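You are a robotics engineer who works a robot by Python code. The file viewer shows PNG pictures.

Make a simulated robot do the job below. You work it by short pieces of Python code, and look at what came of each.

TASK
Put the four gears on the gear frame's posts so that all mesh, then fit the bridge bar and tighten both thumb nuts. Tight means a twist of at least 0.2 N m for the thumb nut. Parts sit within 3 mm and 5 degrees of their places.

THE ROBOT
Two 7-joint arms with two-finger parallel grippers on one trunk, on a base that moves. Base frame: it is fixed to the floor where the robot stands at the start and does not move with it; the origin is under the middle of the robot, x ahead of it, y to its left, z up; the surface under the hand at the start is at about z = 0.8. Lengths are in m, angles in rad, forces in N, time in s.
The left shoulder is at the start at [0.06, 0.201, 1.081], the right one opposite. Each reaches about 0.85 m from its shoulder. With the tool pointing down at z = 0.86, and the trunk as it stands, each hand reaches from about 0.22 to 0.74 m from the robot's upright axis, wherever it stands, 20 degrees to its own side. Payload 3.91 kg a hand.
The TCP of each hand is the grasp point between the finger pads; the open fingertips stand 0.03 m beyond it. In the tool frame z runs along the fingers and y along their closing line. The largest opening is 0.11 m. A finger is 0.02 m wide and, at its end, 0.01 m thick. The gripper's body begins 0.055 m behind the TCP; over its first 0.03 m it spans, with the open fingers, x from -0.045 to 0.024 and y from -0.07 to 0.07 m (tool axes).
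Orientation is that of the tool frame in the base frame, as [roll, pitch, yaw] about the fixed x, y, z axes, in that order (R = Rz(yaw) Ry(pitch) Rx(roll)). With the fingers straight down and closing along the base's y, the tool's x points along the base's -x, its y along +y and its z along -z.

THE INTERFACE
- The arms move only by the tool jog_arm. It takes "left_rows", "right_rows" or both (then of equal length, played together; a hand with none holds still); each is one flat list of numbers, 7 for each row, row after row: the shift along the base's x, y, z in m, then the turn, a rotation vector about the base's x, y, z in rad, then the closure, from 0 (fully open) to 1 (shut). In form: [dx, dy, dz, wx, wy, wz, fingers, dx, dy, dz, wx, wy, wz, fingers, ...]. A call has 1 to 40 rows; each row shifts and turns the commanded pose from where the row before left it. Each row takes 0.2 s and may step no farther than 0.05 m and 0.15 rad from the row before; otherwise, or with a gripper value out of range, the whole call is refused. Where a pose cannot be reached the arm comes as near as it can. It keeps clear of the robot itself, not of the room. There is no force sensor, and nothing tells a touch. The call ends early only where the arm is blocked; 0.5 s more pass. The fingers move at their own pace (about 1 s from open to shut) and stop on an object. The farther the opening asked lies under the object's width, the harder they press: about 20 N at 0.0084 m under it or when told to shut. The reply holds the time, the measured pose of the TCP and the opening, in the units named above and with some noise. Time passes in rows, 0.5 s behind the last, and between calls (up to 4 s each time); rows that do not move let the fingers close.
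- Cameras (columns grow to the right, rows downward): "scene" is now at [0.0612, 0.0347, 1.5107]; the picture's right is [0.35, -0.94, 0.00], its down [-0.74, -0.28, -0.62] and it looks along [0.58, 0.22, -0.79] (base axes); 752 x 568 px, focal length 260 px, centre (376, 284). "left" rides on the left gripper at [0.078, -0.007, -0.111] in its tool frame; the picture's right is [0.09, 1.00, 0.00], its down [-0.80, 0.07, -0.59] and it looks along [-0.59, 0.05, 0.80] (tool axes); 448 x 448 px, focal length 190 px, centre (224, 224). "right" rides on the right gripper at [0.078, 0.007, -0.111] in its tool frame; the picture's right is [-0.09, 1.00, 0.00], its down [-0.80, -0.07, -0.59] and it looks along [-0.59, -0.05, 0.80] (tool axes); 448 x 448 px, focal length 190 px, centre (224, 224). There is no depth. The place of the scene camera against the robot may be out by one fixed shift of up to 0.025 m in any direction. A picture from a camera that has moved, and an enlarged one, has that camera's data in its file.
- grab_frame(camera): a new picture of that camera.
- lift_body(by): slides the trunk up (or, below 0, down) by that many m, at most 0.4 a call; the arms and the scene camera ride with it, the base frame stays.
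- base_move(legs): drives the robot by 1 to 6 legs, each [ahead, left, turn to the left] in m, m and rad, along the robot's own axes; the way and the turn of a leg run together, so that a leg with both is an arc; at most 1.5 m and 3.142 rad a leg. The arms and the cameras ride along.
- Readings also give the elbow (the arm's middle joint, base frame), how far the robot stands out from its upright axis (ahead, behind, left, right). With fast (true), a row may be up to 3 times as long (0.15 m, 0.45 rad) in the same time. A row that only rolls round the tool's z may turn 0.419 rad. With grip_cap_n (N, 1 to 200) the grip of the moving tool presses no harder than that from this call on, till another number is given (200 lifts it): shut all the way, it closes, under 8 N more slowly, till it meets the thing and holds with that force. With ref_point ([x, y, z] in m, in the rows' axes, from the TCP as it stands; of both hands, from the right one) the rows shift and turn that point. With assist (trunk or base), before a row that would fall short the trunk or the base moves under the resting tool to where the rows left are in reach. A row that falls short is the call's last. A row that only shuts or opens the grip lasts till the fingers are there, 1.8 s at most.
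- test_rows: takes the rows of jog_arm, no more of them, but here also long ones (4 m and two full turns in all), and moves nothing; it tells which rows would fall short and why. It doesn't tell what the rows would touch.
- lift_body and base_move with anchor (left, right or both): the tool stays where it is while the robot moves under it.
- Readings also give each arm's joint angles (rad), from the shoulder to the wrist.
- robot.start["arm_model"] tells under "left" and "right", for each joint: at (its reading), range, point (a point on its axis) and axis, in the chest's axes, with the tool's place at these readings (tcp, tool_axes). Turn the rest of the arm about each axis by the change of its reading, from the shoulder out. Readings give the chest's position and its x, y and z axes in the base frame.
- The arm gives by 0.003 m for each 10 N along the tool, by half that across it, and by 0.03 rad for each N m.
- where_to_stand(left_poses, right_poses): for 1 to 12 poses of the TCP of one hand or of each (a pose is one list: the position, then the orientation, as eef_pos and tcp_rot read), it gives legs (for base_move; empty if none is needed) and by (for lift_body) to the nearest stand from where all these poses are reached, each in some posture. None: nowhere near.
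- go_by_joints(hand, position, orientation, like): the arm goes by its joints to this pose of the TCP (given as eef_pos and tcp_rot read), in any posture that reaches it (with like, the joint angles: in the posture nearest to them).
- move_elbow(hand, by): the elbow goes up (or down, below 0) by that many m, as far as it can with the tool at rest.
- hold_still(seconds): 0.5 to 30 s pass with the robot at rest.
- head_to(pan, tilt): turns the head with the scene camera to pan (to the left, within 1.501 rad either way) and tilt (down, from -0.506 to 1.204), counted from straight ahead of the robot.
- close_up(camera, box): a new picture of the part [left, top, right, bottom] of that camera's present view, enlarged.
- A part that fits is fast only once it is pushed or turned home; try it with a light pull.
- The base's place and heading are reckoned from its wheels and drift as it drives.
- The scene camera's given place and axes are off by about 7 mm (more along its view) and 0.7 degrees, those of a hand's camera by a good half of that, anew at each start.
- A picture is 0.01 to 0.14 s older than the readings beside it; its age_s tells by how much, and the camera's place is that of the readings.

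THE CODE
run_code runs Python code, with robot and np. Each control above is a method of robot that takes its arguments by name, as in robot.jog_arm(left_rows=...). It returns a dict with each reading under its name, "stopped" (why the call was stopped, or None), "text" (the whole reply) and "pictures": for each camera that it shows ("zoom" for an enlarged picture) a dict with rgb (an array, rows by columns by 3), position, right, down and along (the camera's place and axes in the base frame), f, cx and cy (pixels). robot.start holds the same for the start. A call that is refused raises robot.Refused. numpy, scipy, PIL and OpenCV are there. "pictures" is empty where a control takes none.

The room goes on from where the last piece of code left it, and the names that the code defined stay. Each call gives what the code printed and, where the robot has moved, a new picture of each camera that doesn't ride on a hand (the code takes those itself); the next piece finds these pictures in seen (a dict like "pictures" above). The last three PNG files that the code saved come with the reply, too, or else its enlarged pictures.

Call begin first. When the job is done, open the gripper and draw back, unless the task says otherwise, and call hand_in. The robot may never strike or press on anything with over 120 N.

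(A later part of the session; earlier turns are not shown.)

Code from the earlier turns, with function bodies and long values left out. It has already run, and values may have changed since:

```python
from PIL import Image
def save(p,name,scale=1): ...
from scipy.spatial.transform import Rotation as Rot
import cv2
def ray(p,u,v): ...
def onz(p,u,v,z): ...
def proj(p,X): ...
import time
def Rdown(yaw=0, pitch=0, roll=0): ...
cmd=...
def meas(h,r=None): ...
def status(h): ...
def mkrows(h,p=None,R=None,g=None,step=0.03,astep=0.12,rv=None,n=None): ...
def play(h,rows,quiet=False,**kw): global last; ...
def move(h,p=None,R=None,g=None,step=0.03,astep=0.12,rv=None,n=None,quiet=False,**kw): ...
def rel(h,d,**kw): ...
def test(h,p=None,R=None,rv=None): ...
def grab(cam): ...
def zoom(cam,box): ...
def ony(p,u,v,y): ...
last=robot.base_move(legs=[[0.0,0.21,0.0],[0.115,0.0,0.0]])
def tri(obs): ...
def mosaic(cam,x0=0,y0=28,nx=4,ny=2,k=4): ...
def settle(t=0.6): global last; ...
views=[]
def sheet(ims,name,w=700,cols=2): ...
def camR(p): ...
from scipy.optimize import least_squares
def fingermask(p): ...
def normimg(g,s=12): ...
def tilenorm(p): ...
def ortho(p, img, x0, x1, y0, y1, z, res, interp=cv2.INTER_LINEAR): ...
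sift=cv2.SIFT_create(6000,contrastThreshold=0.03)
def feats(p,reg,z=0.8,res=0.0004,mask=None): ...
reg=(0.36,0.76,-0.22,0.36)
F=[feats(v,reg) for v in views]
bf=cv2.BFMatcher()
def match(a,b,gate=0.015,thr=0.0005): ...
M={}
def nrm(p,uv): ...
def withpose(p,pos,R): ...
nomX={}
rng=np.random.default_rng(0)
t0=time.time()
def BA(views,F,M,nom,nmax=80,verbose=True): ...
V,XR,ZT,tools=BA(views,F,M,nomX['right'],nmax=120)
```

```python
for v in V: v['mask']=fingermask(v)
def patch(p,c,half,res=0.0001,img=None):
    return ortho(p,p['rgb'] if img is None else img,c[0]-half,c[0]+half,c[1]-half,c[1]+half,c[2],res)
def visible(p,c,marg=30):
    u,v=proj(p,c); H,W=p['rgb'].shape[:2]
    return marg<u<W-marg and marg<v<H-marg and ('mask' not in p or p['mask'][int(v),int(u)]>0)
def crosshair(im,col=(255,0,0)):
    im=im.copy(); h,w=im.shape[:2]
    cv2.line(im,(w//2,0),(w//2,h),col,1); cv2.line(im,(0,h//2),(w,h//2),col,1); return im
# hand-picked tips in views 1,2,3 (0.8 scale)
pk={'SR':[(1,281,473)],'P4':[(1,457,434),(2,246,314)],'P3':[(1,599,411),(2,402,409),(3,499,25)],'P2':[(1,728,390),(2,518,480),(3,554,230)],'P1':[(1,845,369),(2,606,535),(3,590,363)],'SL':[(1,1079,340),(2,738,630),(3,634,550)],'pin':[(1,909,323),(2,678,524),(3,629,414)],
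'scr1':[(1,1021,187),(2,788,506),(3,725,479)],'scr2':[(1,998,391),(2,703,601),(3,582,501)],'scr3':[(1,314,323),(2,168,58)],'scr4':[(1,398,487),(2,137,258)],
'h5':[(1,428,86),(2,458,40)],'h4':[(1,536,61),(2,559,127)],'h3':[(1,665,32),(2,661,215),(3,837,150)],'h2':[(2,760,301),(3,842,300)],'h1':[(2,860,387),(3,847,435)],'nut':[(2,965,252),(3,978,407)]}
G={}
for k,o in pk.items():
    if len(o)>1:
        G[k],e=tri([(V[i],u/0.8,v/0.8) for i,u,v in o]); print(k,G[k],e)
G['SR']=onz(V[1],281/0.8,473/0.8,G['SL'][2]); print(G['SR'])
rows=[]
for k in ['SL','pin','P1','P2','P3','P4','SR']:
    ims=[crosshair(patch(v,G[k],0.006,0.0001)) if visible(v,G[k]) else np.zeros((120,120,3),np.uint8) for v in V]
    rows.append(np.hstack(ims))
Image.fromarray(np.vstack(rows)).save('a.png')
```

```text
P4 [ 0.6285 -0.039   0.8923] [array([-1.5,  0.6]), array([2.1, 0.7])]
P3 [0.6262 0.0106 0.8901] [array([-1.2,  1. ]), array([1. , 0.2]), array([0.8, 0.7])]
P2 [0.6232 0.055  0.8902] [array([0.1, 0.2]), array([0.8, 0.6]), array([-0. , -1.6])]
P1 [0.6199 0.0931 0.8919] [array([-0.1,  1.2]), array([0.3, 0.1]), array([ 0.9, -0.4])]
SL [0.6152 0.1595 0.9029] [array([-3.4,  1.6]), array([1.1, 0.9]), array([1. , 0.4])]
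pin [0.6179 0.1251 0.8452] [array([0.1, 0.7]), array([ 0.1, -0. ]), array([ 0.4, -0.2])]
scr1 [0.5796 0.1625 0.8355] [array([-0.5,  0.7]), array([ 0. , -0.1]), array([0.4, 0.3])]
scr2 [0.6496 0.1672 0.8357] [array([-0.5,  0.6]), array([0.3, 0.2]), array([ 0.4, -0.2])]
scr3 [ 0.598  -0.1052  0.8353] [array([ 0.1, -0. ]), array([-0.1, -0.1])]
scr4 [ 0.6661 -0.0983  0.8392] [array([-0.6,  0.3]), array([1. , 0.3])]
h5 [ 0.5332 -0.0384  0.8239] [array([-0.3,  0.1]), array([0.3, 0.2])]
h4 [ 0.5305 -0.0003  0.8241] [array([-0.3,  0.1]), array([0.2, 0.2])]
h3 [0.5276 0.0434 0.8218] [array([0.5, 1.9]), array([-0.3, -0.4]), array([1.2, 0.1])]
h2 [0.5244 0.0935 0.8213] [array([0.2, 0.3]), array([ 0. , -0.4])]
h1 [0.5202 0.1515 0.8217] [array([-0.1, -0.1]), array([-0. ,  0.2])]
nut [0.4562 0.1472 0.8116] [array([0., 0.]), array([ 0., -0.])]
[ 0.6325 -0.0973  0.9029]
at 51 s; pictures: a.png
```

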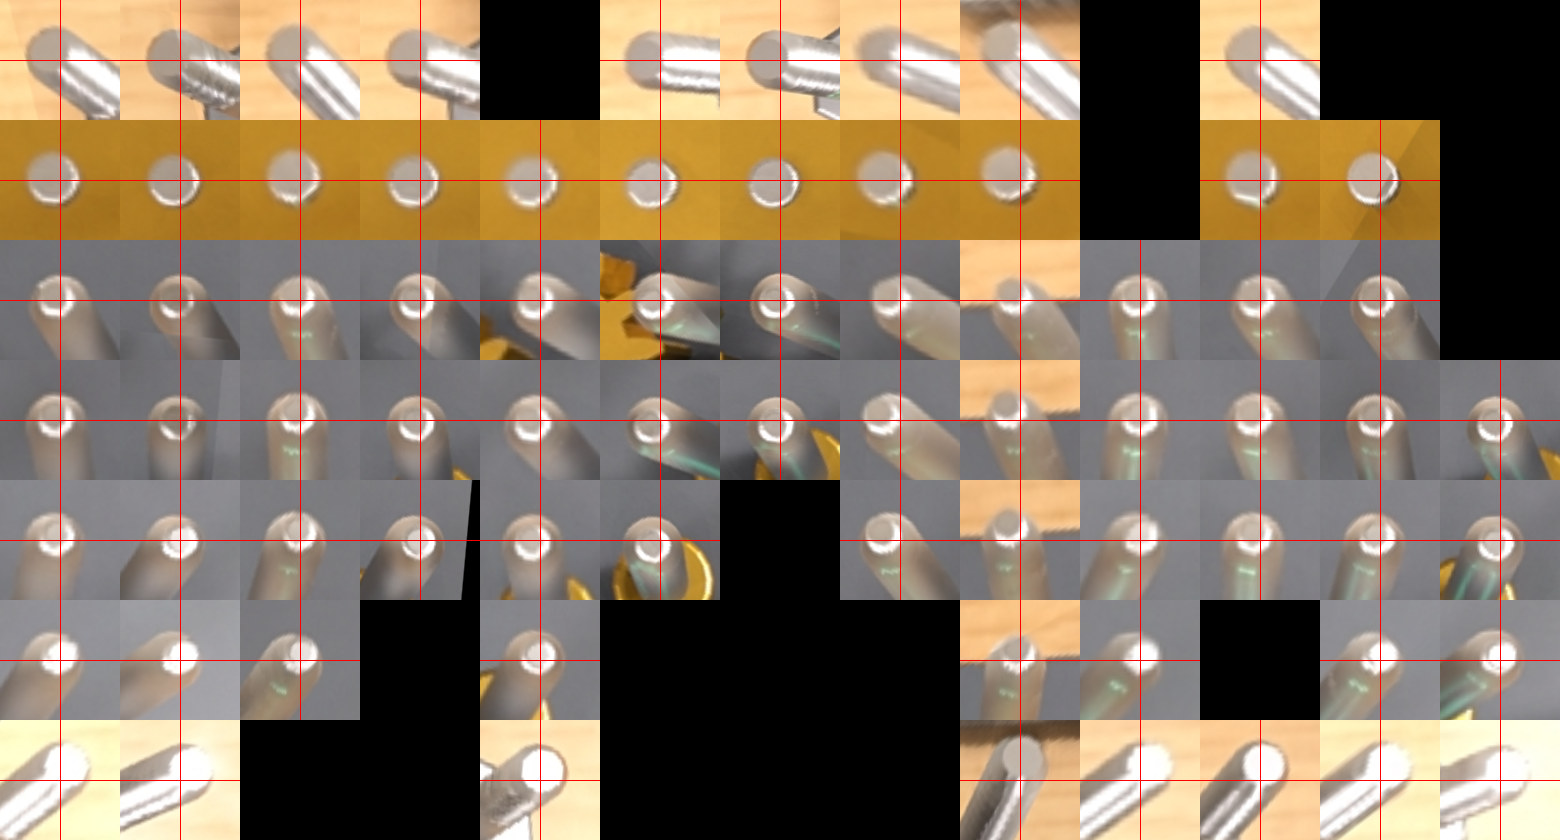

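```python
cen={'SL':{0:(46,47),1:(46,50),2:(47,43),3:(47,50),5:(45,55),6:(47,54),7:(36,42),8:(42,38),10:(47,47)},
'pin':{0:(51,58),1:(53,60),2:(52,56),3:(52,61),4:(50,61),5:(51,63),6:(53,62),7:(44,58),8:(47,54),10:(50,58),11:(51,57)},
'P1':{0:(54,58),1:(57,58),2:(55,56),3:(56,58),5:(52,59),6:(55,60),7:(46,53),8:(53,50),9:(57,56),10:(55,56),11:(53,56)},
'P2':{0:(53,55),1:(56,58),2:(55,50),3:(55,59),4:(47,57),5:(49,66),6:(53,66),7:(41,50),8:(47,47),9:(57,53),10:(53,53),11:(53,54),12:(54,66)},
'P3':{0:(56,54),1:(58,61),2:(58,49),3:(57,61),4:(52,58),5:(53,65),7:(42,51),8:(49,45),9:(57,52),10:(53,52),11:(56,53),12:(55,65)},
'P4':{0:(58,54),1:(60,56),2:(59,54),4:(58,54),8:(57,52),9:(60,54),11:(58,55),12:(59,55)},
'SR':{0:(67,43),1:(72,46),4:(63,49),8:(63,37),9:(68,44),10:(64,44),11:(67,45),12:(68,48)}}
G2={}
for k,o in cen.items():
    obs=[]
    for i,(a,b) in o.items():
        X=G[k]+np.array([(60-b)*1e-4,(60-a)*1e-4,0]); obs.append((V[i],*proj(V[i],X)))
    G2[k],e=tri(obs); print(k,G2[k]*1000,np.abs(e).max())
seq=['SL','pin','P1','P2','P3','P4','SR']
pts=np.array([G2[k][:2] for k in seq]); c0=pts.mean(0); u_=np.linalg.svd(pts-c0)[2][0]; u_=u_*np.sign(-u_[1]); n_=np.array([-u_[1],u_[0]])
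print('dir',u_,np.arctan2(u_[0],-u_[1]),'along',np.diff((pts-c0)@u_)*1000,'across',(pts-c0)@n_*1000)
# side elevation of the frame: project views on the vertical plane through the posts
def elev(p,origin,udir,s0,s1,z0,z1,res=0.0002,img=None):
    s=s0+(np.arange(int((s1-s0)/res))+0.5)*res; z=z1-(np.arange(int((z1-z0)/res))+0.5)*res
    X=np.zeros((len(z),len(s),3)); X[...,0]=origin[0]+udir[0]*s[None]; X[...,1]=origin[1]+udir[1]*s[None]; X[...,2]=z[:,None]
    uv=proj(p,X)-0.5
    o=cv2.remap(p['rgb'] if img is None else img,uv[...,0].astype(np.float32),uv[...,1].astype(np.float32),cv2.INTER_CUBIC)
    for zz in np.arange(np.ceil(z0*100)/100,z1,0.01):
        r_=int((z1-zz)/res); cv2.line(o,(0,r_),(o.shape[1],r_),(255,0,0),1); cv2.putText(o,'%d'%round(zz*1000),(2,r_-2),0,0.4,(255,0,0))
    return o
Image.fromarray(np.vstack([elev(V[i],G2['SL'],u_,-0.02,0.28,0.825,0.915) for i in (8,9)])).save('a.png')
```

```text
SL [615.7489 159.5913 904.9782] 0.9
pin [617.5133 125.3983 846.8774] 0.5
P1 [619.8126  93.2926 893.2087] 0.7
P2 [622.4881  55.4391 893.0934] 1.9
P3 [625.4381  11.3992 893.091 ] 1.3
P4 [628.8718 -38.6425 892.8182] 0.4
SR [633.1377 -96.8304 904.8525] 0.4
dir [ 0.0683 -0.9977] 0.06833307737059545 along [34.2336 32.1878 37.9479 44.1385 50.1593 58.3434] across [ 0.3557 -0.2186 -0.1169 -0.0322 -0.0962 -0.0873  0.1955]
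at 51 s; pictures: a.png
```

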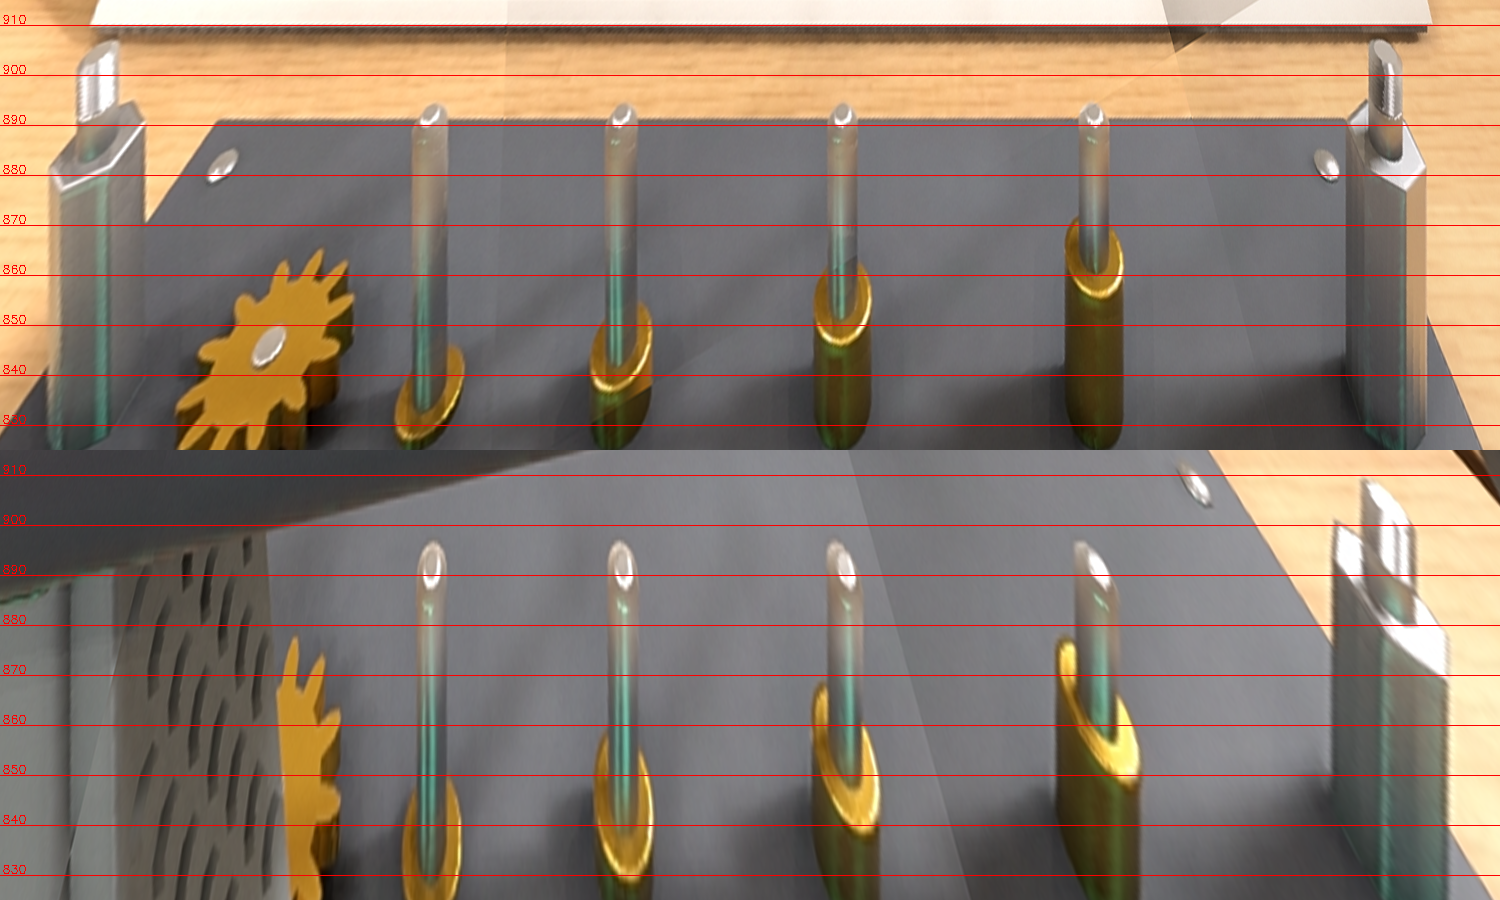

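```python
def sweep(Vs,c,half,zs,res=0.0002,rmin=0,rmax=None):
    out=[]
    n=int(round(2*half/res)); yy,xx=np.mgrid[:n,:n]; rr=np.hypot(xx-n/2+.5,yy-n/2+.5)*res
    m=(rr>=rmin)&(rr<=(rmax or half))
    for z in zs:
        S=[]
        for v in Vs:
            g=patch(v,[c[0],c[1],z],half,res).astype(np.float32).sum(2)
            gx=cv2.Sobel(cv2.GaussianBlur(g,(0,0),1),cv2.CV_32F,1,0); gy=cv2.Sobel(cv2.GaussianBlur(g,(0,0),1),cv2.CV_32F,0,1)
            e=np.hypot(gx,gy)[m]; e=(e-e.mean())/(e.std()+1e-6); S.append(e)
        S=np.array(S); out.append((S.mean(0)**2).mean())
    return np.array(out)
def meanpatch(Vs,c,half,res=0.0001):
    return np.median([patch(v,c,half,res) for v in Vs],0).astype(np.uint8)
cg=onz(V[4],412*1792/600,156*1792/600,0.81); print(cg)
Vs=[V[i] for i in (4,5,6,9,12)]
zs=np.arange(0.799,0.826,0.0005)
a=sweep(Vs,cg,0.032,zs,rmin=0.02); b=sweep(Vs,cg,0.017,zs)
print('wheel',zs[a.argmax()],'pinion',zs[b.argmax()])
zb=np.arange(0.81,0.83,0.0005)
for k in ['h1','h2','h3','h4','h5']:
    Vb=[v for v in V if visible(v,G[k],60)]
    print(k,zb[sweep(Vb,G[k],0.006,zb).argmax()],end=' ')
Vn=[v for v in V if visible(v,G['nut'],80)]
zn=zs[sweep(Vn,G['nut'],0.018,zs).argmax()]; print('nut',zn)
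ims=[crosshair(meanpatch(Vs,[cg[0],cg[1],zs[a.argmax()]],0.032,0.00012)),crosshair(meanpatch(Vs,[cg[0],cg[1],zs[b.argmax()]],0.032,0.00012)),crosshair(meanpatch(Vn,[*G['nut'][:2],zn],0.032,0.00012))]
Image.fromarray(np.hstack(ims)).save('a.png')
Vb=[V[i] for i in (0,4,5,6,9,10)]
o=np.median([ortho(v,v['rgb'],0.50,0.56,-0.13,0.18,0.822,0.0002) for v in Vb],0).astype(np.uint8); Image.fromarray(o).save('b.png')
```

```text
[ 0.4342 -0.0061  0.81  ]
wheel 0.8059999999999993 pinion 0.8169999999999981
h1 0.8229999999999986 h2 0.8229999999999986 h3 0.8229999999999986 h4 0.8229999999999986 h5 0.8229999999999986 nut 0.8144999999999983
at 51 s; pictures: a.png, b.png
```

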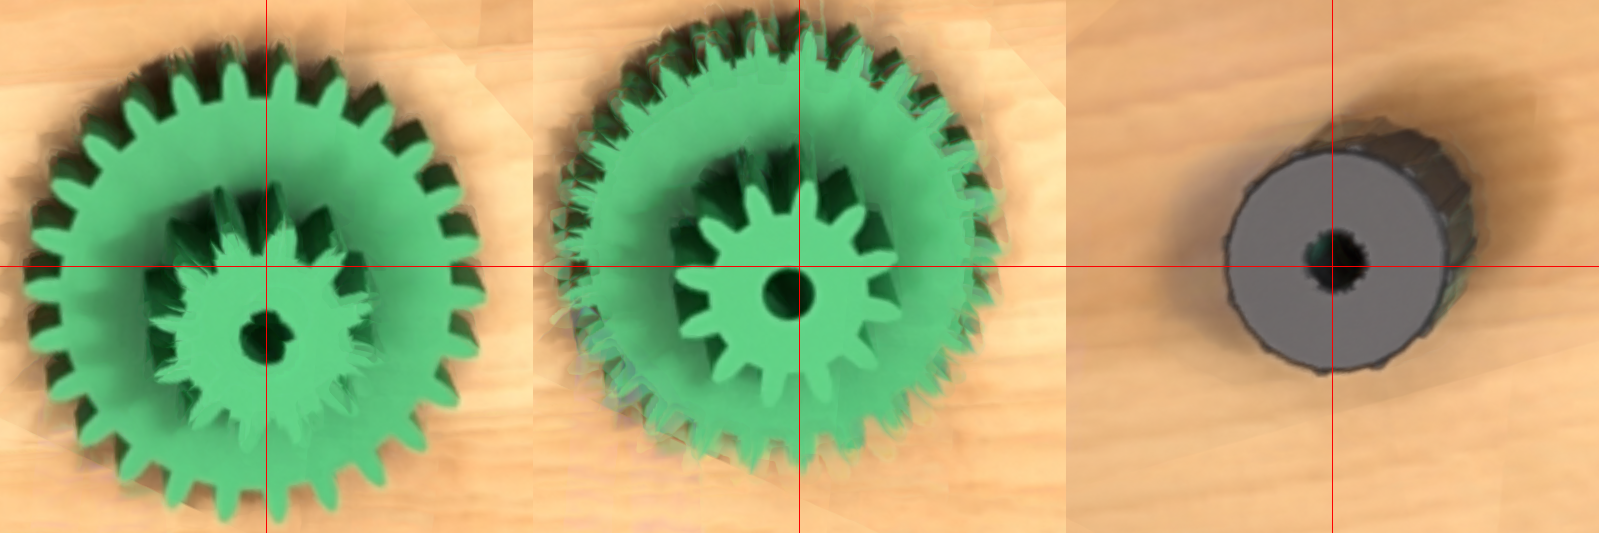

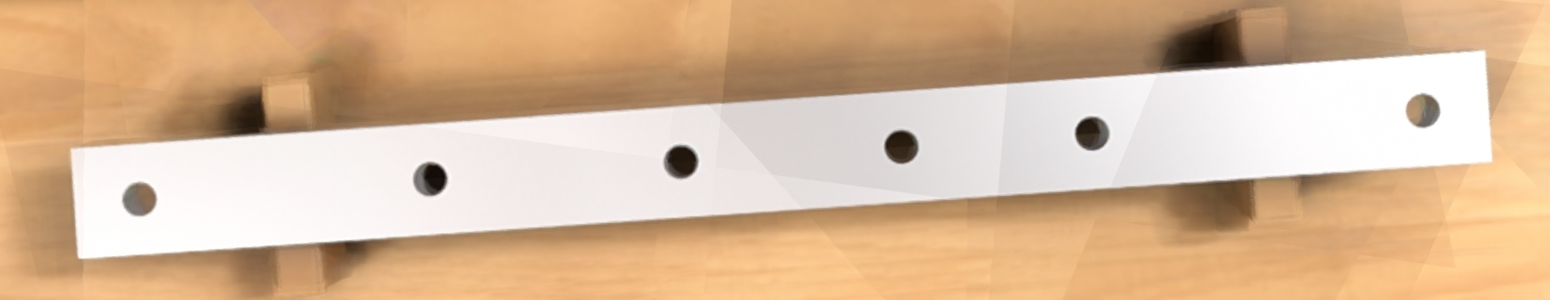

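```python
move('right',p=[0.45,-0.16,1.05],R=Rdown(0))
def fingermask(p):
    m=np.full((896,1792),255,np.uint8)
    s=1/0.8
    for poly in ([(270,720),(400,570),(445,510),(500,508),(520,585),(440,720)],[(935,470),(990,470),(1070,530),(1180,660),(1250,720),(1010,720),(922,555)],[(480,720),(480,708),(1210,660),(1260,720)]):
        cv2.fillPoly(m,[(np.array(poly)*s).astype(np.int32)],0)
    if p.get('cam')=='left':
        m=cv2.erode(m[:,::-1].copy(),np.ones((61,61),np.uint8))
    return m
lviews=[]
poses=[([0.50,0.42,1.02],0,0,0),([0.72,0.45,1.02],0,0,0),([0.76,0.45,1.02],0,-0.35,0),([0.68,0.42,1.02],-1.0,0,0),([0.60,0.33,1.02],-1.6,0,0),([0.56,0.35,1.02],-2.6,0.2,0),([0.60,0.45,1.02],0.9,0,0.25),([0.52,0.30,1.02],-0.6,0.25,-0.2)]
for P,y,pi_,ro in poses:
    move('left',p=P,R=Rdown(y,pi_,ro)); settle()
    lviews.append(mosaic('left'))
sheet([v['rgb'] for v in lviews],'a.png',w=600,cols=3)
```

```text
right cmd [ 0.45 -0.16  1.05] err mm [ 1.1 -1.2 -0.4] rot err mrad [-2. -2. -1.] w 0.1102 q [-0.216, 0.007, -0.564, 1.944, -0.365, 1.094, -0.195] stop None
left cmd [0.5  0.42 1.02] err mm [0.3 0.3 0. ] rot err mrad [ 1.  4. -2.] w 0.1099 q [-0.017, 0.232, 0.12, 1.99, -0.445, 1.018, 0.391] stop None
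left cmd [0.72 0.45 1.02] err mm [-2.3  0.2 -0.5] rot err mrad [-3.  6. -4.] w 0.1099 q [0.023, 0.798, 0.087, 1.052, -0.422, 1.333, 0.148] stop None
left cmd [0.76 0.45 1.02] err mm [-1.6  0.2 -0.2] rot err mrad [-1.  6. -2.] w 0.1099 q [0.026, 0.717, 0.07, 1.232, -0.499, 0.892, 0.215] stop None
left cmd [0.68 0.42 1.02] err mm [0.2 0.3 0.3] rot err mrad [1. 0. 0.] w 0.1099 q [0.096, 0.709, 0.298, 1.274, -0.567, 1.283, -0.667] stop None
left cmd [0.6  0.33 1.02] err mm [-0.6 -0.6 -0.4] rot err mrad [6. 0. 1.] w 0.1099 q [0.016, 0.607, 0.436, 1.597, -0.625, 1.199, -0.934] stop None
left cmd [0.56 0.35 1.02] err mm [-0.4 -0.6 -0.7] rot err mrad [ 4. -4. -2.] w 0.1099 q [0.124, 0.471, 0.597, 1.883, -0.876, 1.089, -1.689] stop None
left cmd [0.6  0.45 1.02] err mm [-19.1 -46.4  -0.1] rot err mrad [-212.   40. 1300.] w 0.1099 q [0.838, 1.204, 1.738, 1.93, -1.576, 1.74, -3.014] stop None
left cmd [0.52 0.3  1.02] err mm [ 60.1 103.   -0.4] rot err mrad [-354. -477. 2845.] w 0.1099 q [0.833, 1.234, 1.763, 1.934, -1.597, 1.775, -3.012] stop None
at 74 s; pictures: scene, a.png
```

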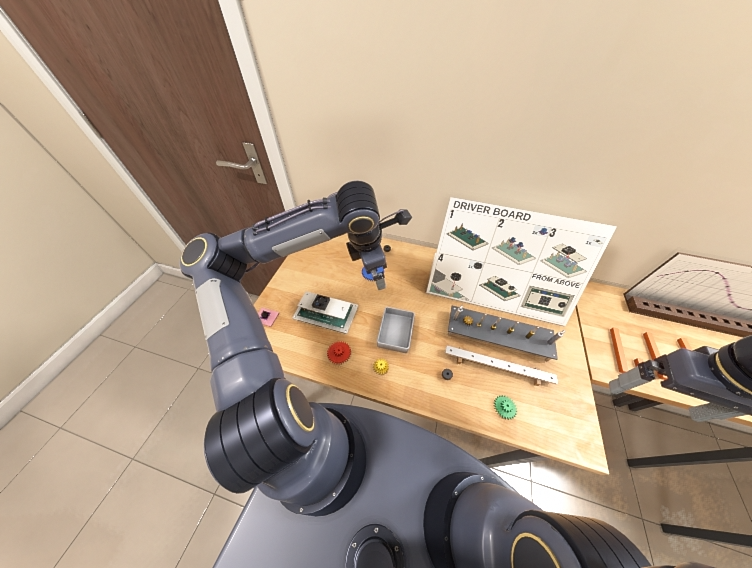

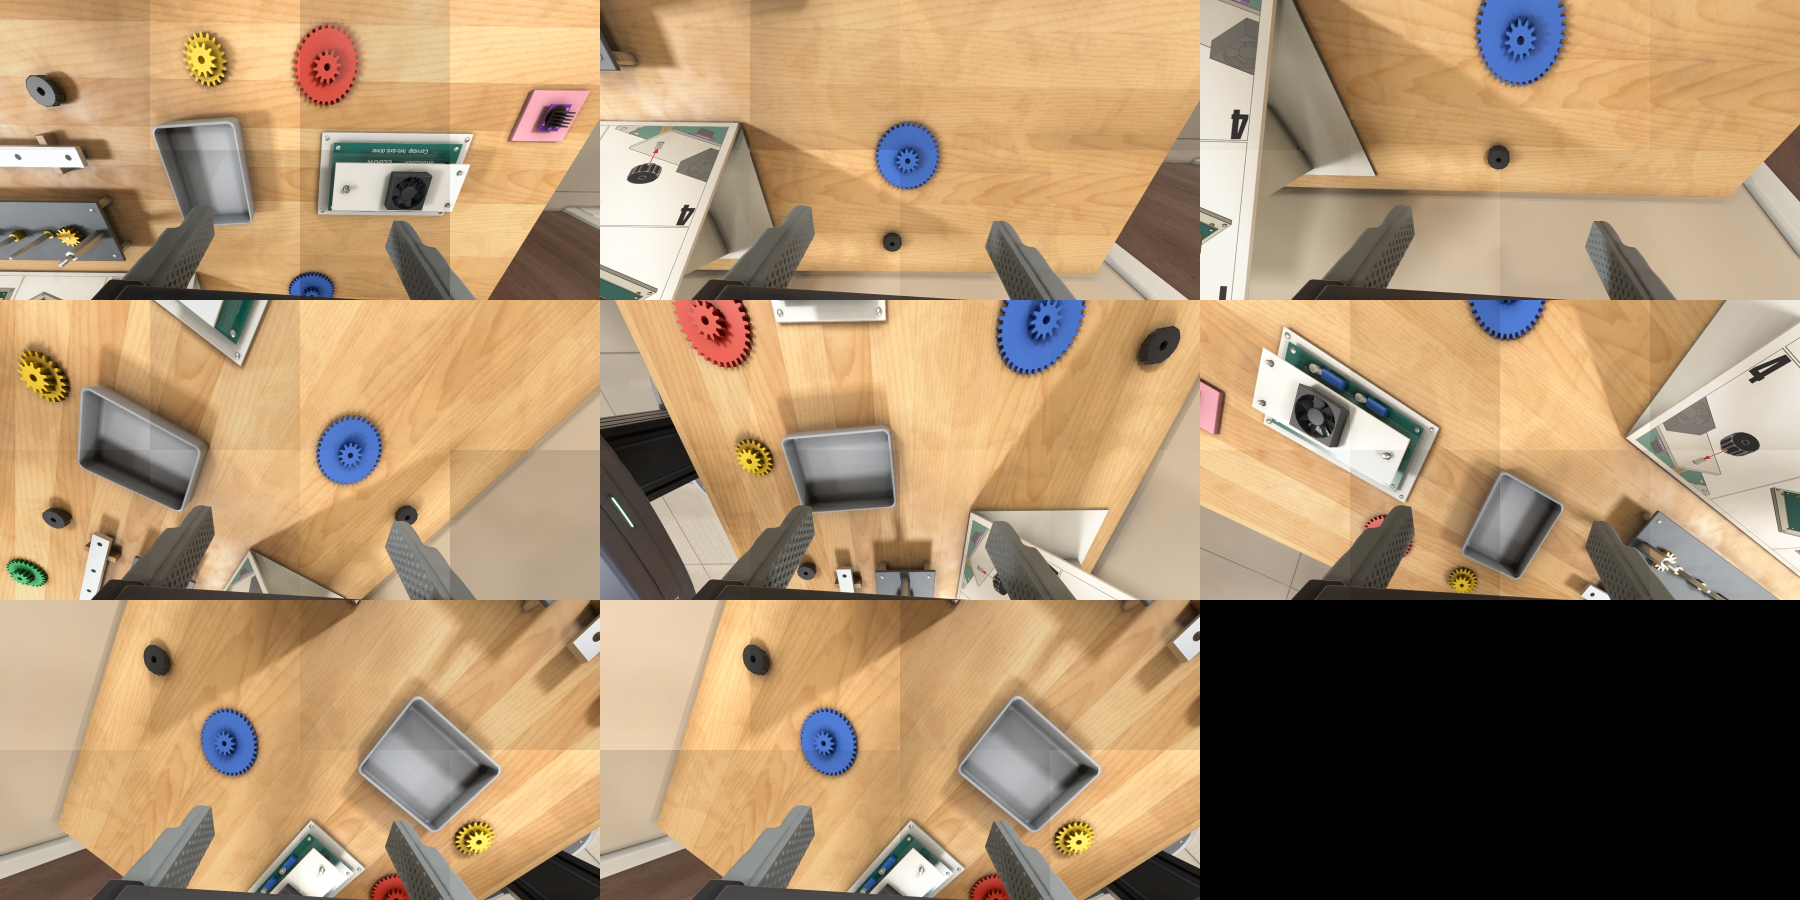

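```python
print(last['text'])
p_,R_=meas('left'); print(p_,R_.as_euler('xyz'))
cmd['left'].update(p=p_,R=R_)
def play(h,rows,quiet=False,tol=0.006,**kw):
    global last
    for i in range(0,len(rows),40):
        rr=rows[i:i+40]
        last=robot.jog_arm(**{h+'_rows':sum(rr,[])},**kw)
        c=cmd[h]
        for w in rr:
            c['p']=c['p']+np.array(w[:3]); c['R']=Rot.from_rotvec(w[3:6])*c['R']; c['g']=w[6]
        p,R=meas(h)
        extra=[l for l in last['text'].split('\n') if l.split(':')[0] not in last and 'joints allow' not in l]
        if extra: print('NOTE',extra)
        if last['stopped'] or np.linalg.norm(p-c['p'])>tol or (R*c['R'].inv()).magnitude()>0.06:
            print('OFF',last['text']); status(h)
            raise RuntimeError('stopped or off the command')
    if not quiet: status(h)
    return last
move('left',rv=[0,0,2.0])
print(last['text'])
```

```text
time_s: 73.9
left_eef_pos: [0.5793, 0.403, 1.0192]
left_tcp_rot: [-2.926, -0.197, -0.934]
left_gripper_width: 0.1099
left_joint angles: [0.831, 1.236, 1.759, 1.932, -1.599, 1.773, -3.012]
left_elbow: [0.3902, 0.6715, 1.1024]
right_eef_pos: [0.4507, -0.1627, 1.0508]
right_tcp_rot: [-3.14, 0.0, 3.139]
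right_gripper_width: 0.1102
right_joint angles: [-0.236, 0.007, -0.585, 1.944, -0.367, 1.094, -0.194]
right_elbow: [0.1765, -0.1072, 1.4]
trunk travel left (down, up): [-0.525, 0.065]
robot x, y, heading: [0.1124, 0.2123, -0.004]
stands out: [0.529, 0.287, 0.535, 0.441]
chest position: [0.1169, 0.2089, 1.0798]
chest axes: [[1.0, -0.0026, -0.0015], [0.0026, 1.0, 0.0], [0.0015, 0.0, 1.0]]
head pan, tilt: [0.36, 0.906]
[0.5793 0.403  1.0192] [-2.926 -0.197 -0.934]
left cmd [0.5793 0.403  1.0192] err mm [1.4 1.8 1.2] rot err mrad [0. 7. 7.] w 0.1099 q [0.456, 0.864, 1.117, 1.613, -1.143, 1.749, -1.154] stop None
time_s: 77.6
left_eef_pos: [0.5807, 0.4048, 1.0204]
left_tcp_rot: [-2.92, -0.194, 1.072]
left_gripper_width: 0.1099
left_joint angles: [0.456, 0.864, 1.117, 1.613, -1.143, 1.749, -1.154]
left_elbow: [0.4048, 0.5911, 1.2484]
right_eef_pos: [0.4508, -0.1629, 1.0508]
right_tcp_rot: [-3.14, 0.0, 3.139]
right_gripper_width: 0.1102
right_joint angles: [-0.237, 0.003, -0.585, 1.943, -0.367, 1.098, -0.194]
right_elbow: [0.1751, -0.1087, 1.3997]
left joints allow a turn about the tool's z of: [1.92, -4.363]
trunk travel left (down, up): [-0.525, 0.065]
robot x, y, heading: [0.1124, 0.2123, -0.004]
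stands out: [0.543, 0.287, 0.462, 0.441]
chest position: [0.1171, 0.2087, 1.0792]
chest axes: [[1.0, -0.0026, -0.0017], [0.0026, 1.0, 0.0001], [0.0017, -0.0001, 1.0]]
head pan, tilt: [0.36, 0.906]
at 78 s; pictures: scene
```

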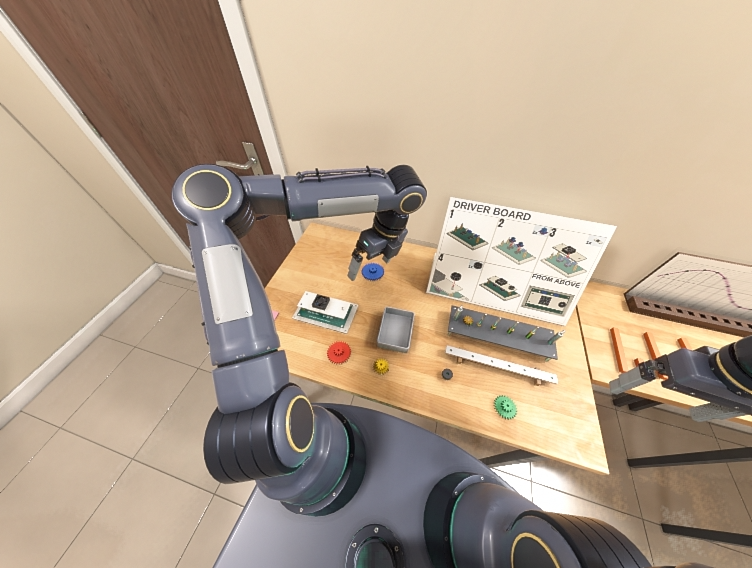

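```python
p_,R_=meas('left'); cmd['left'].update(p=p_-np.array([0.0004,0.0004,0]),R=Rot.from_rotvec([0,0.004,0.004])*cmd['left']['R'])
lviews=lviews[:7]
for P,y,pi_,ro in [([0.52,0.30,1.02],-0.6,0.25,-0.2),([0.60,0.45,1.02],0.9,0,0.25),([0.58,0.28,1.02],0.0,0,0.0)]:
    move('left',p=P,R=Rdown(y,pi_,ro)); settle()
    lviews.append(mosaic('left'))
nomX['left']=(np.mean([v['tcp_R'].inv().apply(v['position']-v['tcp_p']) for v in lviews],0),Rot.concatenate([v['tcp_R'].inv()*camR(v) for v in lviews]).mean())
regL=(0.36,0.92,0.10,0.72)
FL=[feats(v,regL,res=0.0005) for v in lviews]
ML={}
for i in range(len(FL)):
    for j in range(i+1,len(FL)):
        m=match(FL[i],FL[j])
        if m is not None: ML[i,j]=m
print({k:len(v) for k,v in ML.items()})
VL,XL,ZTL,toolsL=BA(lviews,FL,ML,nomX['left'],nmax=120); print(XL[0],ZTL)
```

```text
left cmd [0.52 0.3  1.02] err mm [ 1.3 -1.3 -0.1] rot err mrad [6. 1. 1.] w 0.1099 q [0.094, 0.791, 0.899, 1.728, -0.937, 1.625, 0.536] stop None
left cmd [0.6  0.45 1.02] err mm [ 0.6  0.  -0.7] rot err mrad [-2.  7.  3.] w 0.1099 q [0.658, 0.461, 0.799, 1.761, -0.658, 0.958, 1.292] stop None
left cmd [0.58 0.28 1.02] err mm [ 1.2 -1.4 -1.3] rot err mrad [ 5.  2. -2.] w 0.1099 q [0.161, 0.77, 0.859, 1.618, -0.873, 1.349, 0.969] stop None
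{(0, 1): 470, (0, 3): 776, (0, 4): 578, (0, 5): 828, (0, 6): 639, (0, 7): 1125, (0, 8): 972, (0, 9): 800, (1, 2): 781, (1, 3): 1394, (1, 4): 1046, (1, 5): 1274, (1, 6): 1312, (1, 7): 1128, (1, 8): 1283, (1, 9): 1251, (2, 3): 1067, (2, 4): 719, (2, 5): 221, (2, 6): 966, (2, 7): 301, (2, 8): 197, (2, 9): 91, (3, 4): 1151, (3, 5): 994, (3, 6): 1508, (3, 7): 952, (3, 8): 1169, (3, 9): 857, (4, 5): 1407, (4, 6): 1144, (4, 7): 606, (4, 8): 1009, (4, 9): 791, (5, 6): 1099, (5, 7): 643, (5, 8): 1372, (5, 9): 994, (6, 7): 946, (6, 8): 1132, (6, 9): 1065, (7, 8): 952, (7, 9): 1579, (8, 9): 1259}
rms mm 0.12226498061700433 extr [-0.9416 -1.0829 -1.5569  2.8914  1.5687  3.4321  0.832 ] sd [0.2095 0.198  1.0382 0.2378 0.244  1.0079 1.1863]
0 read [ 0.  -0.3  0.1] [-0.  0.  1.] pic [-0.3  0.9  0.1] [-1.  1. -0.] true-cmd [-0.   1.1 -0.1] [-0.  2. -2.]
1 read [-1.2  0.1 -0.1] [ 3. -0. -3.] pic [-0.1  0.2 -1.1] [-0.  0. -1.] true-cmd [-1.4 -0.1 -0.4] [-0.  2. -3.]
2 read [-0.7  0.2 -0. ] [-1.  0.  1.] pic [ 0.8 -0.3  0.3] [ 1. -1.  0.] true-cmd [-1.1  0.  -0.3] [ 0.  6. -3.]
3 read [ 0.8  0.4 -0.2] [-0. -1. -0.] pic [-0.2 -0.6 -0.7] [-0.  0. -0.] true-cmd [-1.4  0.5 -0.6] [2. 4. 1.]
4 read [-0.9 -0.2  0.3] [ 0.  1. -1.] pic [-0.6  0.   0.2] [-1.  0. -0.] true-cmd [-1.   0.6 -0.1] [6. 1. 3.]
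5 read [ 0.5 -0.7 -0.8] [-1. -2. -0.] pic [0.7 0.2 0.6] [-0.  0.  0.] true-cmd [-0.8 -0.   0.1] [ 6. -3.  1.]
6 read [0.4 0.5 0.6] [-0.  1. -1.] pic [-0.3 -0.1 -0.1] [-0.  2.  1.] true-cmd [-19.1 -46.2  -0.2] [-211.   40. 1300.]
7 read [ 0.6 -0.5  0.3] [-1.  0.  1.] pic [-0.1 -0.2  0.6] [ 1.  0. -0.] true-cmd [ 0.9 -0.5 -0.4] [ 3.  2. -2.]
8 read [ 0.3  0.3 -0.4] [-1. -2.  0.] pic [-0.   0.1  0.7] [-1. -1.  0.] true-cmd [ 0.3 -0.1 -0.4] [0. 6. 0.]
9 read [ 0.3 -0.2 -0.2] [-1. -1.  1.] pic [ 0.   0.1 -0.2] [0. 1. 1.] true-cmd [ 1.  -1.  -1.3] [ 6.  5. -2.]
[ 0.0778 -0.0078 -0.1132] 0.8008319839523439
at 88 s; pictures: scene, 294_zoom.png, 295_zoom.png, 296_zoom.png
```

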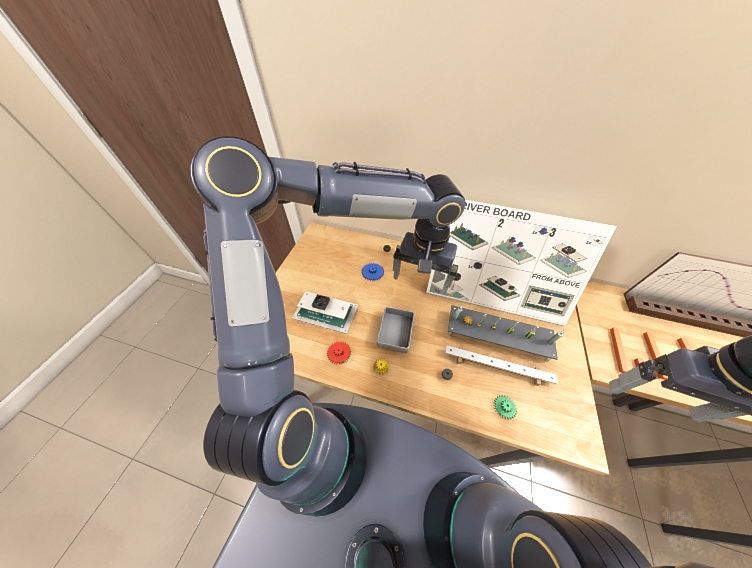

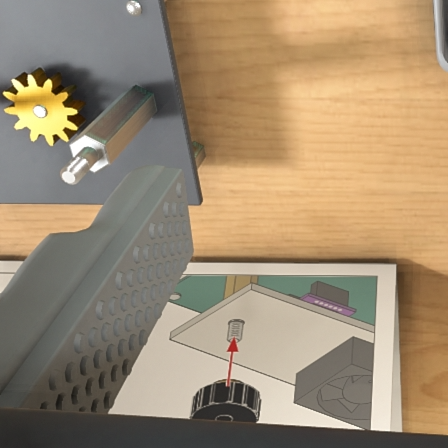

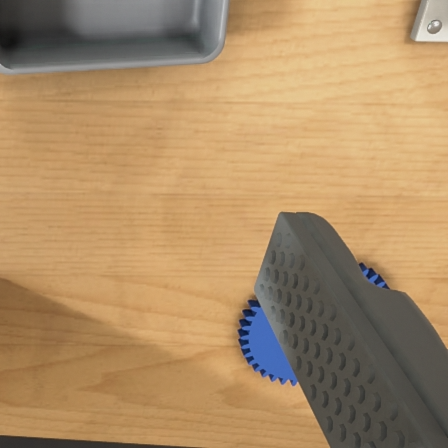

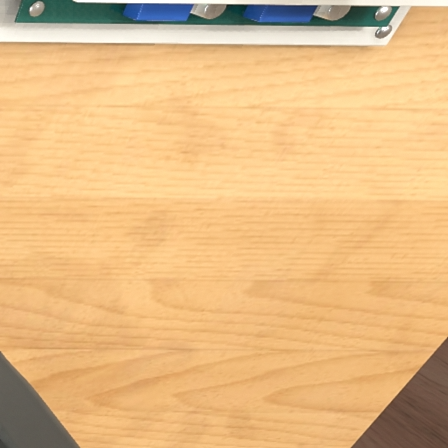

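```python
for v in VL: v['mask']=fingermask(v)
s=1792/600
ap=dict(blue=onz(VL[1],307*s,161*s,0.8188),nut2=onz(VL[1],292*s,243*s,0.816),red=onz(VL[0],327*s,67*s,0.8188),yellow=onz(VL[0],201*s,60*s,0.8188))
ims=[]
for k,c in ap.items():
    Vs=[v for v in VL if visible(v,c,90)]
    zs=np.arange(0.808,0.826,0.0005)
    c[2]=zs[sweep(Vs,c,0.017,zs).argmax()]
    print(k,c,len(Vs))
    ims.append(crosshair(meanpatch(Vs,c,0.02,0.0001)))
Image.fromarray(np.hstack(ims)).save('a.png')
save(VL[2],'b.png',0.8)
Image.fromarray(np.median([ortho(v,v['rgb'],0.34,0.95,0.05,0.75,0.8008,0.0007) for v in VL],0).astype(np.uint8)).save('c.png')
```

```text
blue [0.7215 0.4565 0.819 ] 5
nut2 [0.8386 0.446  0.8165] 4
red [0.4135 0.4384 0.819 ] 2
yellow [0.4182 0.3161 0.819 ] 5
at 88 s; pictures: a.png, b.png, c.png
```

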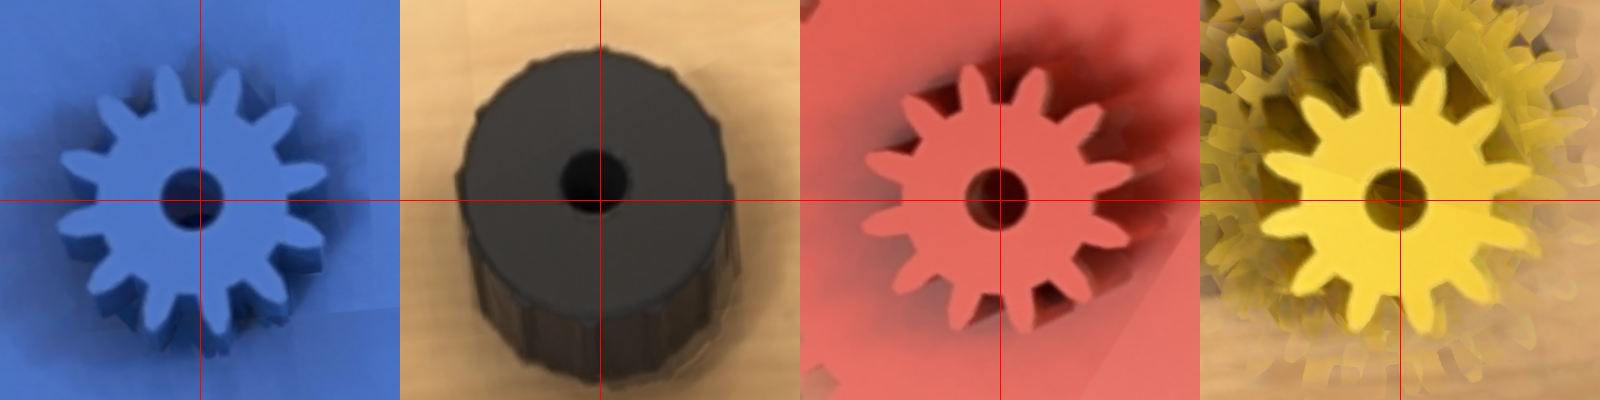

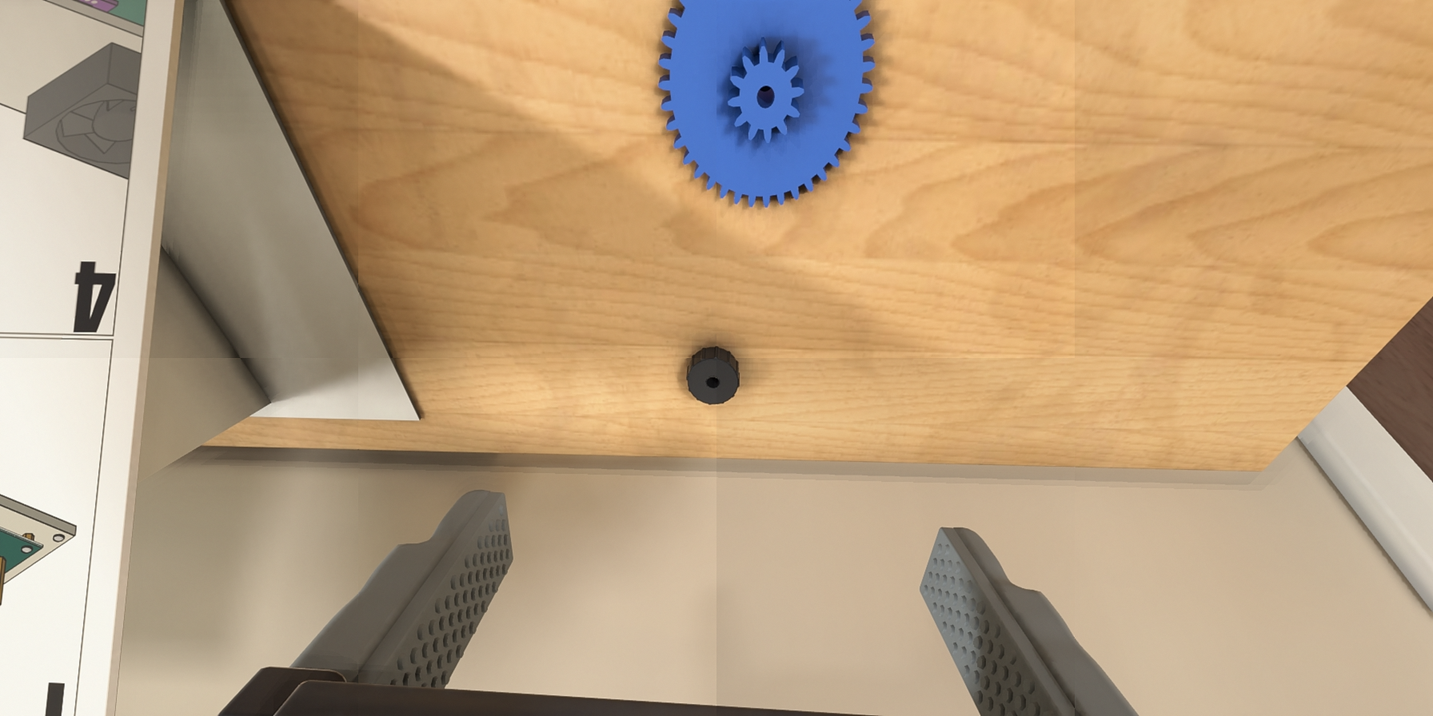

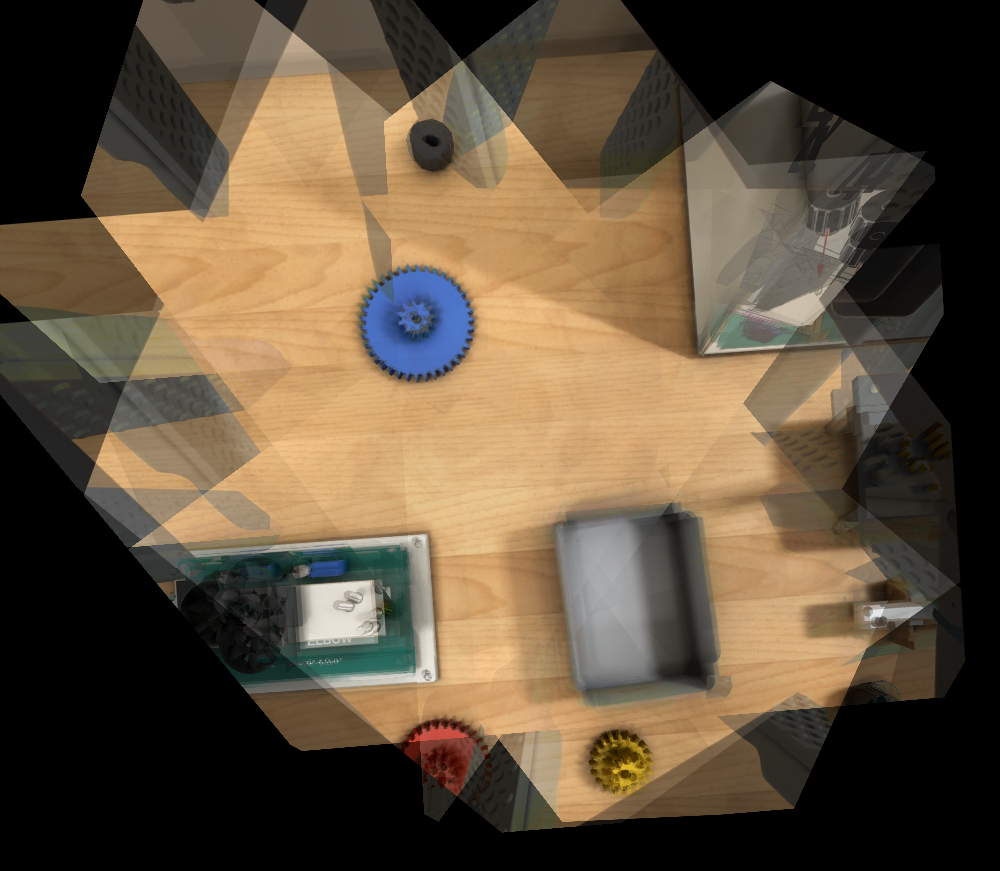

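```python
X={'left':XL,'right':XR}
def toolpic(p,h):
    return withpose(p,X[h][0],X[h][1])
tp=toolpic(views[1],'right')
for (u,v),y in [((490,519),-0.0551),((511,583),-0.0551),((943,481),0.0551),((932,549),0.0551)]:
    print(ony(tp,u/0.8,v/0.8,y)*1000)
tp=toolpic(lviews[2],'left')
for (u,v),y in [((503,493),-0.055),((513,557),-0.055),((941,528),0.055),((920,589),0.055)]:
    print(ony(tp,u/0.8,v/0.8,y)*1000)
Image.fromarray(np.hstack([views[1]['rgb'][560:896,480:720],views[1]['rgb'][560:896,1120:1400]])).resize((1300,840),Image.LANCZOS).save('a.png')
nut2=np.array([0.8402,0.4465,0.8165]); blue=np.array([0.7216,0.4573,0.819]); red=np.array([0.4136,0.4387,0.819]); yellow=np.array([0.4182,0.3165,0.819])
for pi_ in (-0.2,-0.3,-0.4):
    R_=Rdown(0,pi_); P=np.array([*nut2[:2],0.811])-0.024*R_.apply([0,0,1]); print(pi_,P,end=' '); test('left',p=P,R=R_)
```

```text
[ 10.6275 -55.1     27.3595]
[ -7.7903 -55.1     26.7923]
[10.6462 55.1    27.7669]
[-8.3793 55.1    28.6386]
[ 11.7035 -55.      25.8887]
[ -6.9723 -55.      27.0899]
[11.0762 55.     27.072 ]
[-7.6685 55.     27.3456]
-0.2 [0.8354 0.4465 0.8345] every row is in reach
-0.3 [0.8331 0.4465 0.8339] every row is in reach
-0.4 [0.8309 0.4465 0.8331] every row is in reach
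at 88 s; pictures: scene, a.png
```

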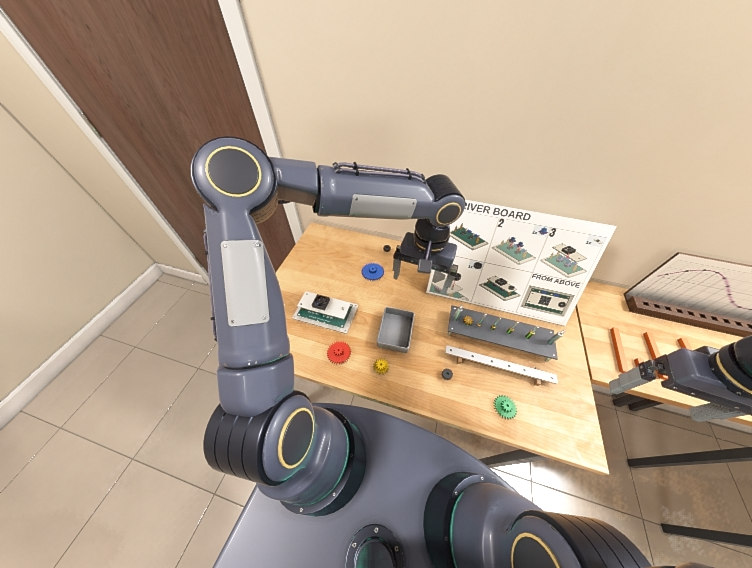

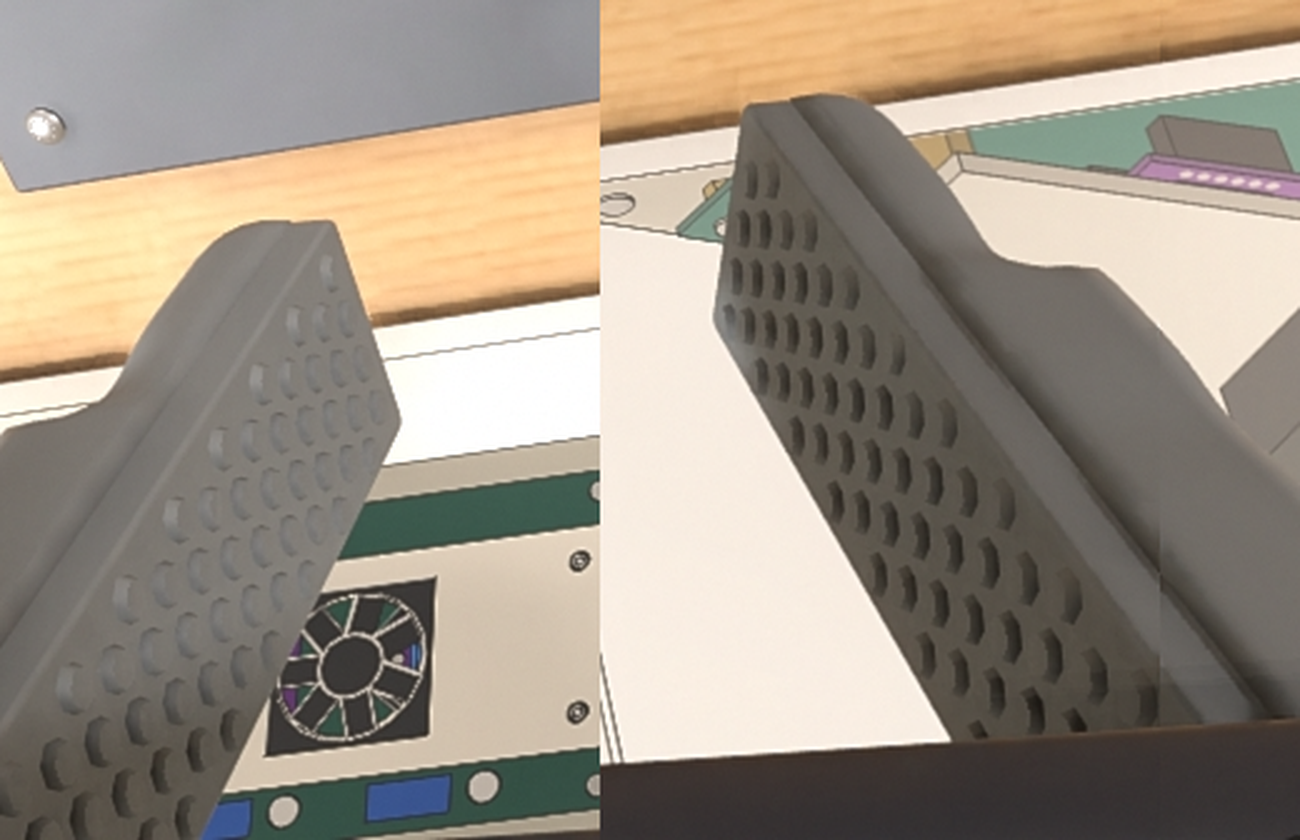

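```python
def gw(w): return float(np.clip(1-w/0.11,0,1))
def calpic(p):
    # picture with the calibrated mount, tool pose = mean of the reading and of the picture's own data
    h=p['cam']; nom=nomX[h]
    R2=camR(p)*nom[1].inv(); P2=np.array(p['position'])-R2.apply(nom[0])
    R=Rot.concatenate([R2,p['tcp_R']]).mean(); P=(P2+p['tcp_p'])/2
    q=withpose(p,P+R.apply(X[h][0]),R*X[h][1]); q['tool']=(P,R); return q
Rn=Rdown(0,-0.2); zn_=Rn.apply([0,0,1])
Pn=np.array([*nut2[:2],0.8115])-0.024*zn_
move('left',p=[0.62,0.4465,1.0],R=Rn,g=gw(0.05))
move('left',p=[0.80,0.4465,0.93])
move('left',p=Pn-0.03*zn_,step=0.015); settle()
p=calpic(mosaic('left',x0=112,nx=2)); 
im=p['rgb'].copy()
for c in (nut2,):
    u,v=proj(p,c); cv2.circle(im,(int(u),int(v)),4,(255,0,0),1)
Image.fromarray(im).save('a.png')
```

```text
left cmd [0.62   0.4465 1.    ] err mm [1.2 0.3 0. ] rot err mrad [-3.  7. -6.] w 0.0504 q [0.607, 0.602, 0.871, 1.726, -0.972, 1.07, 0.623] stop None
left cmd [0.8    0.4465 0.93  ] err mm [-1.  -1.2 -1.2] rot err mrad [-3.  9. -6.] w 0.0504 q [0.311, 1.136, 0.73, 0.894, -1.084, 1.223, 0.344] stop None
left cmd [0.8295 0.4465 0.8644] err mm [ 0.6 -0.8 -1.2] rot err mrad [-1.  7. -6.] w 0.0504 q [0.265, 1.319, 0.684, 0.672, -1.091, 1.175, 0.253] stop None
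at 93 s; pictures: scene, a.png
```

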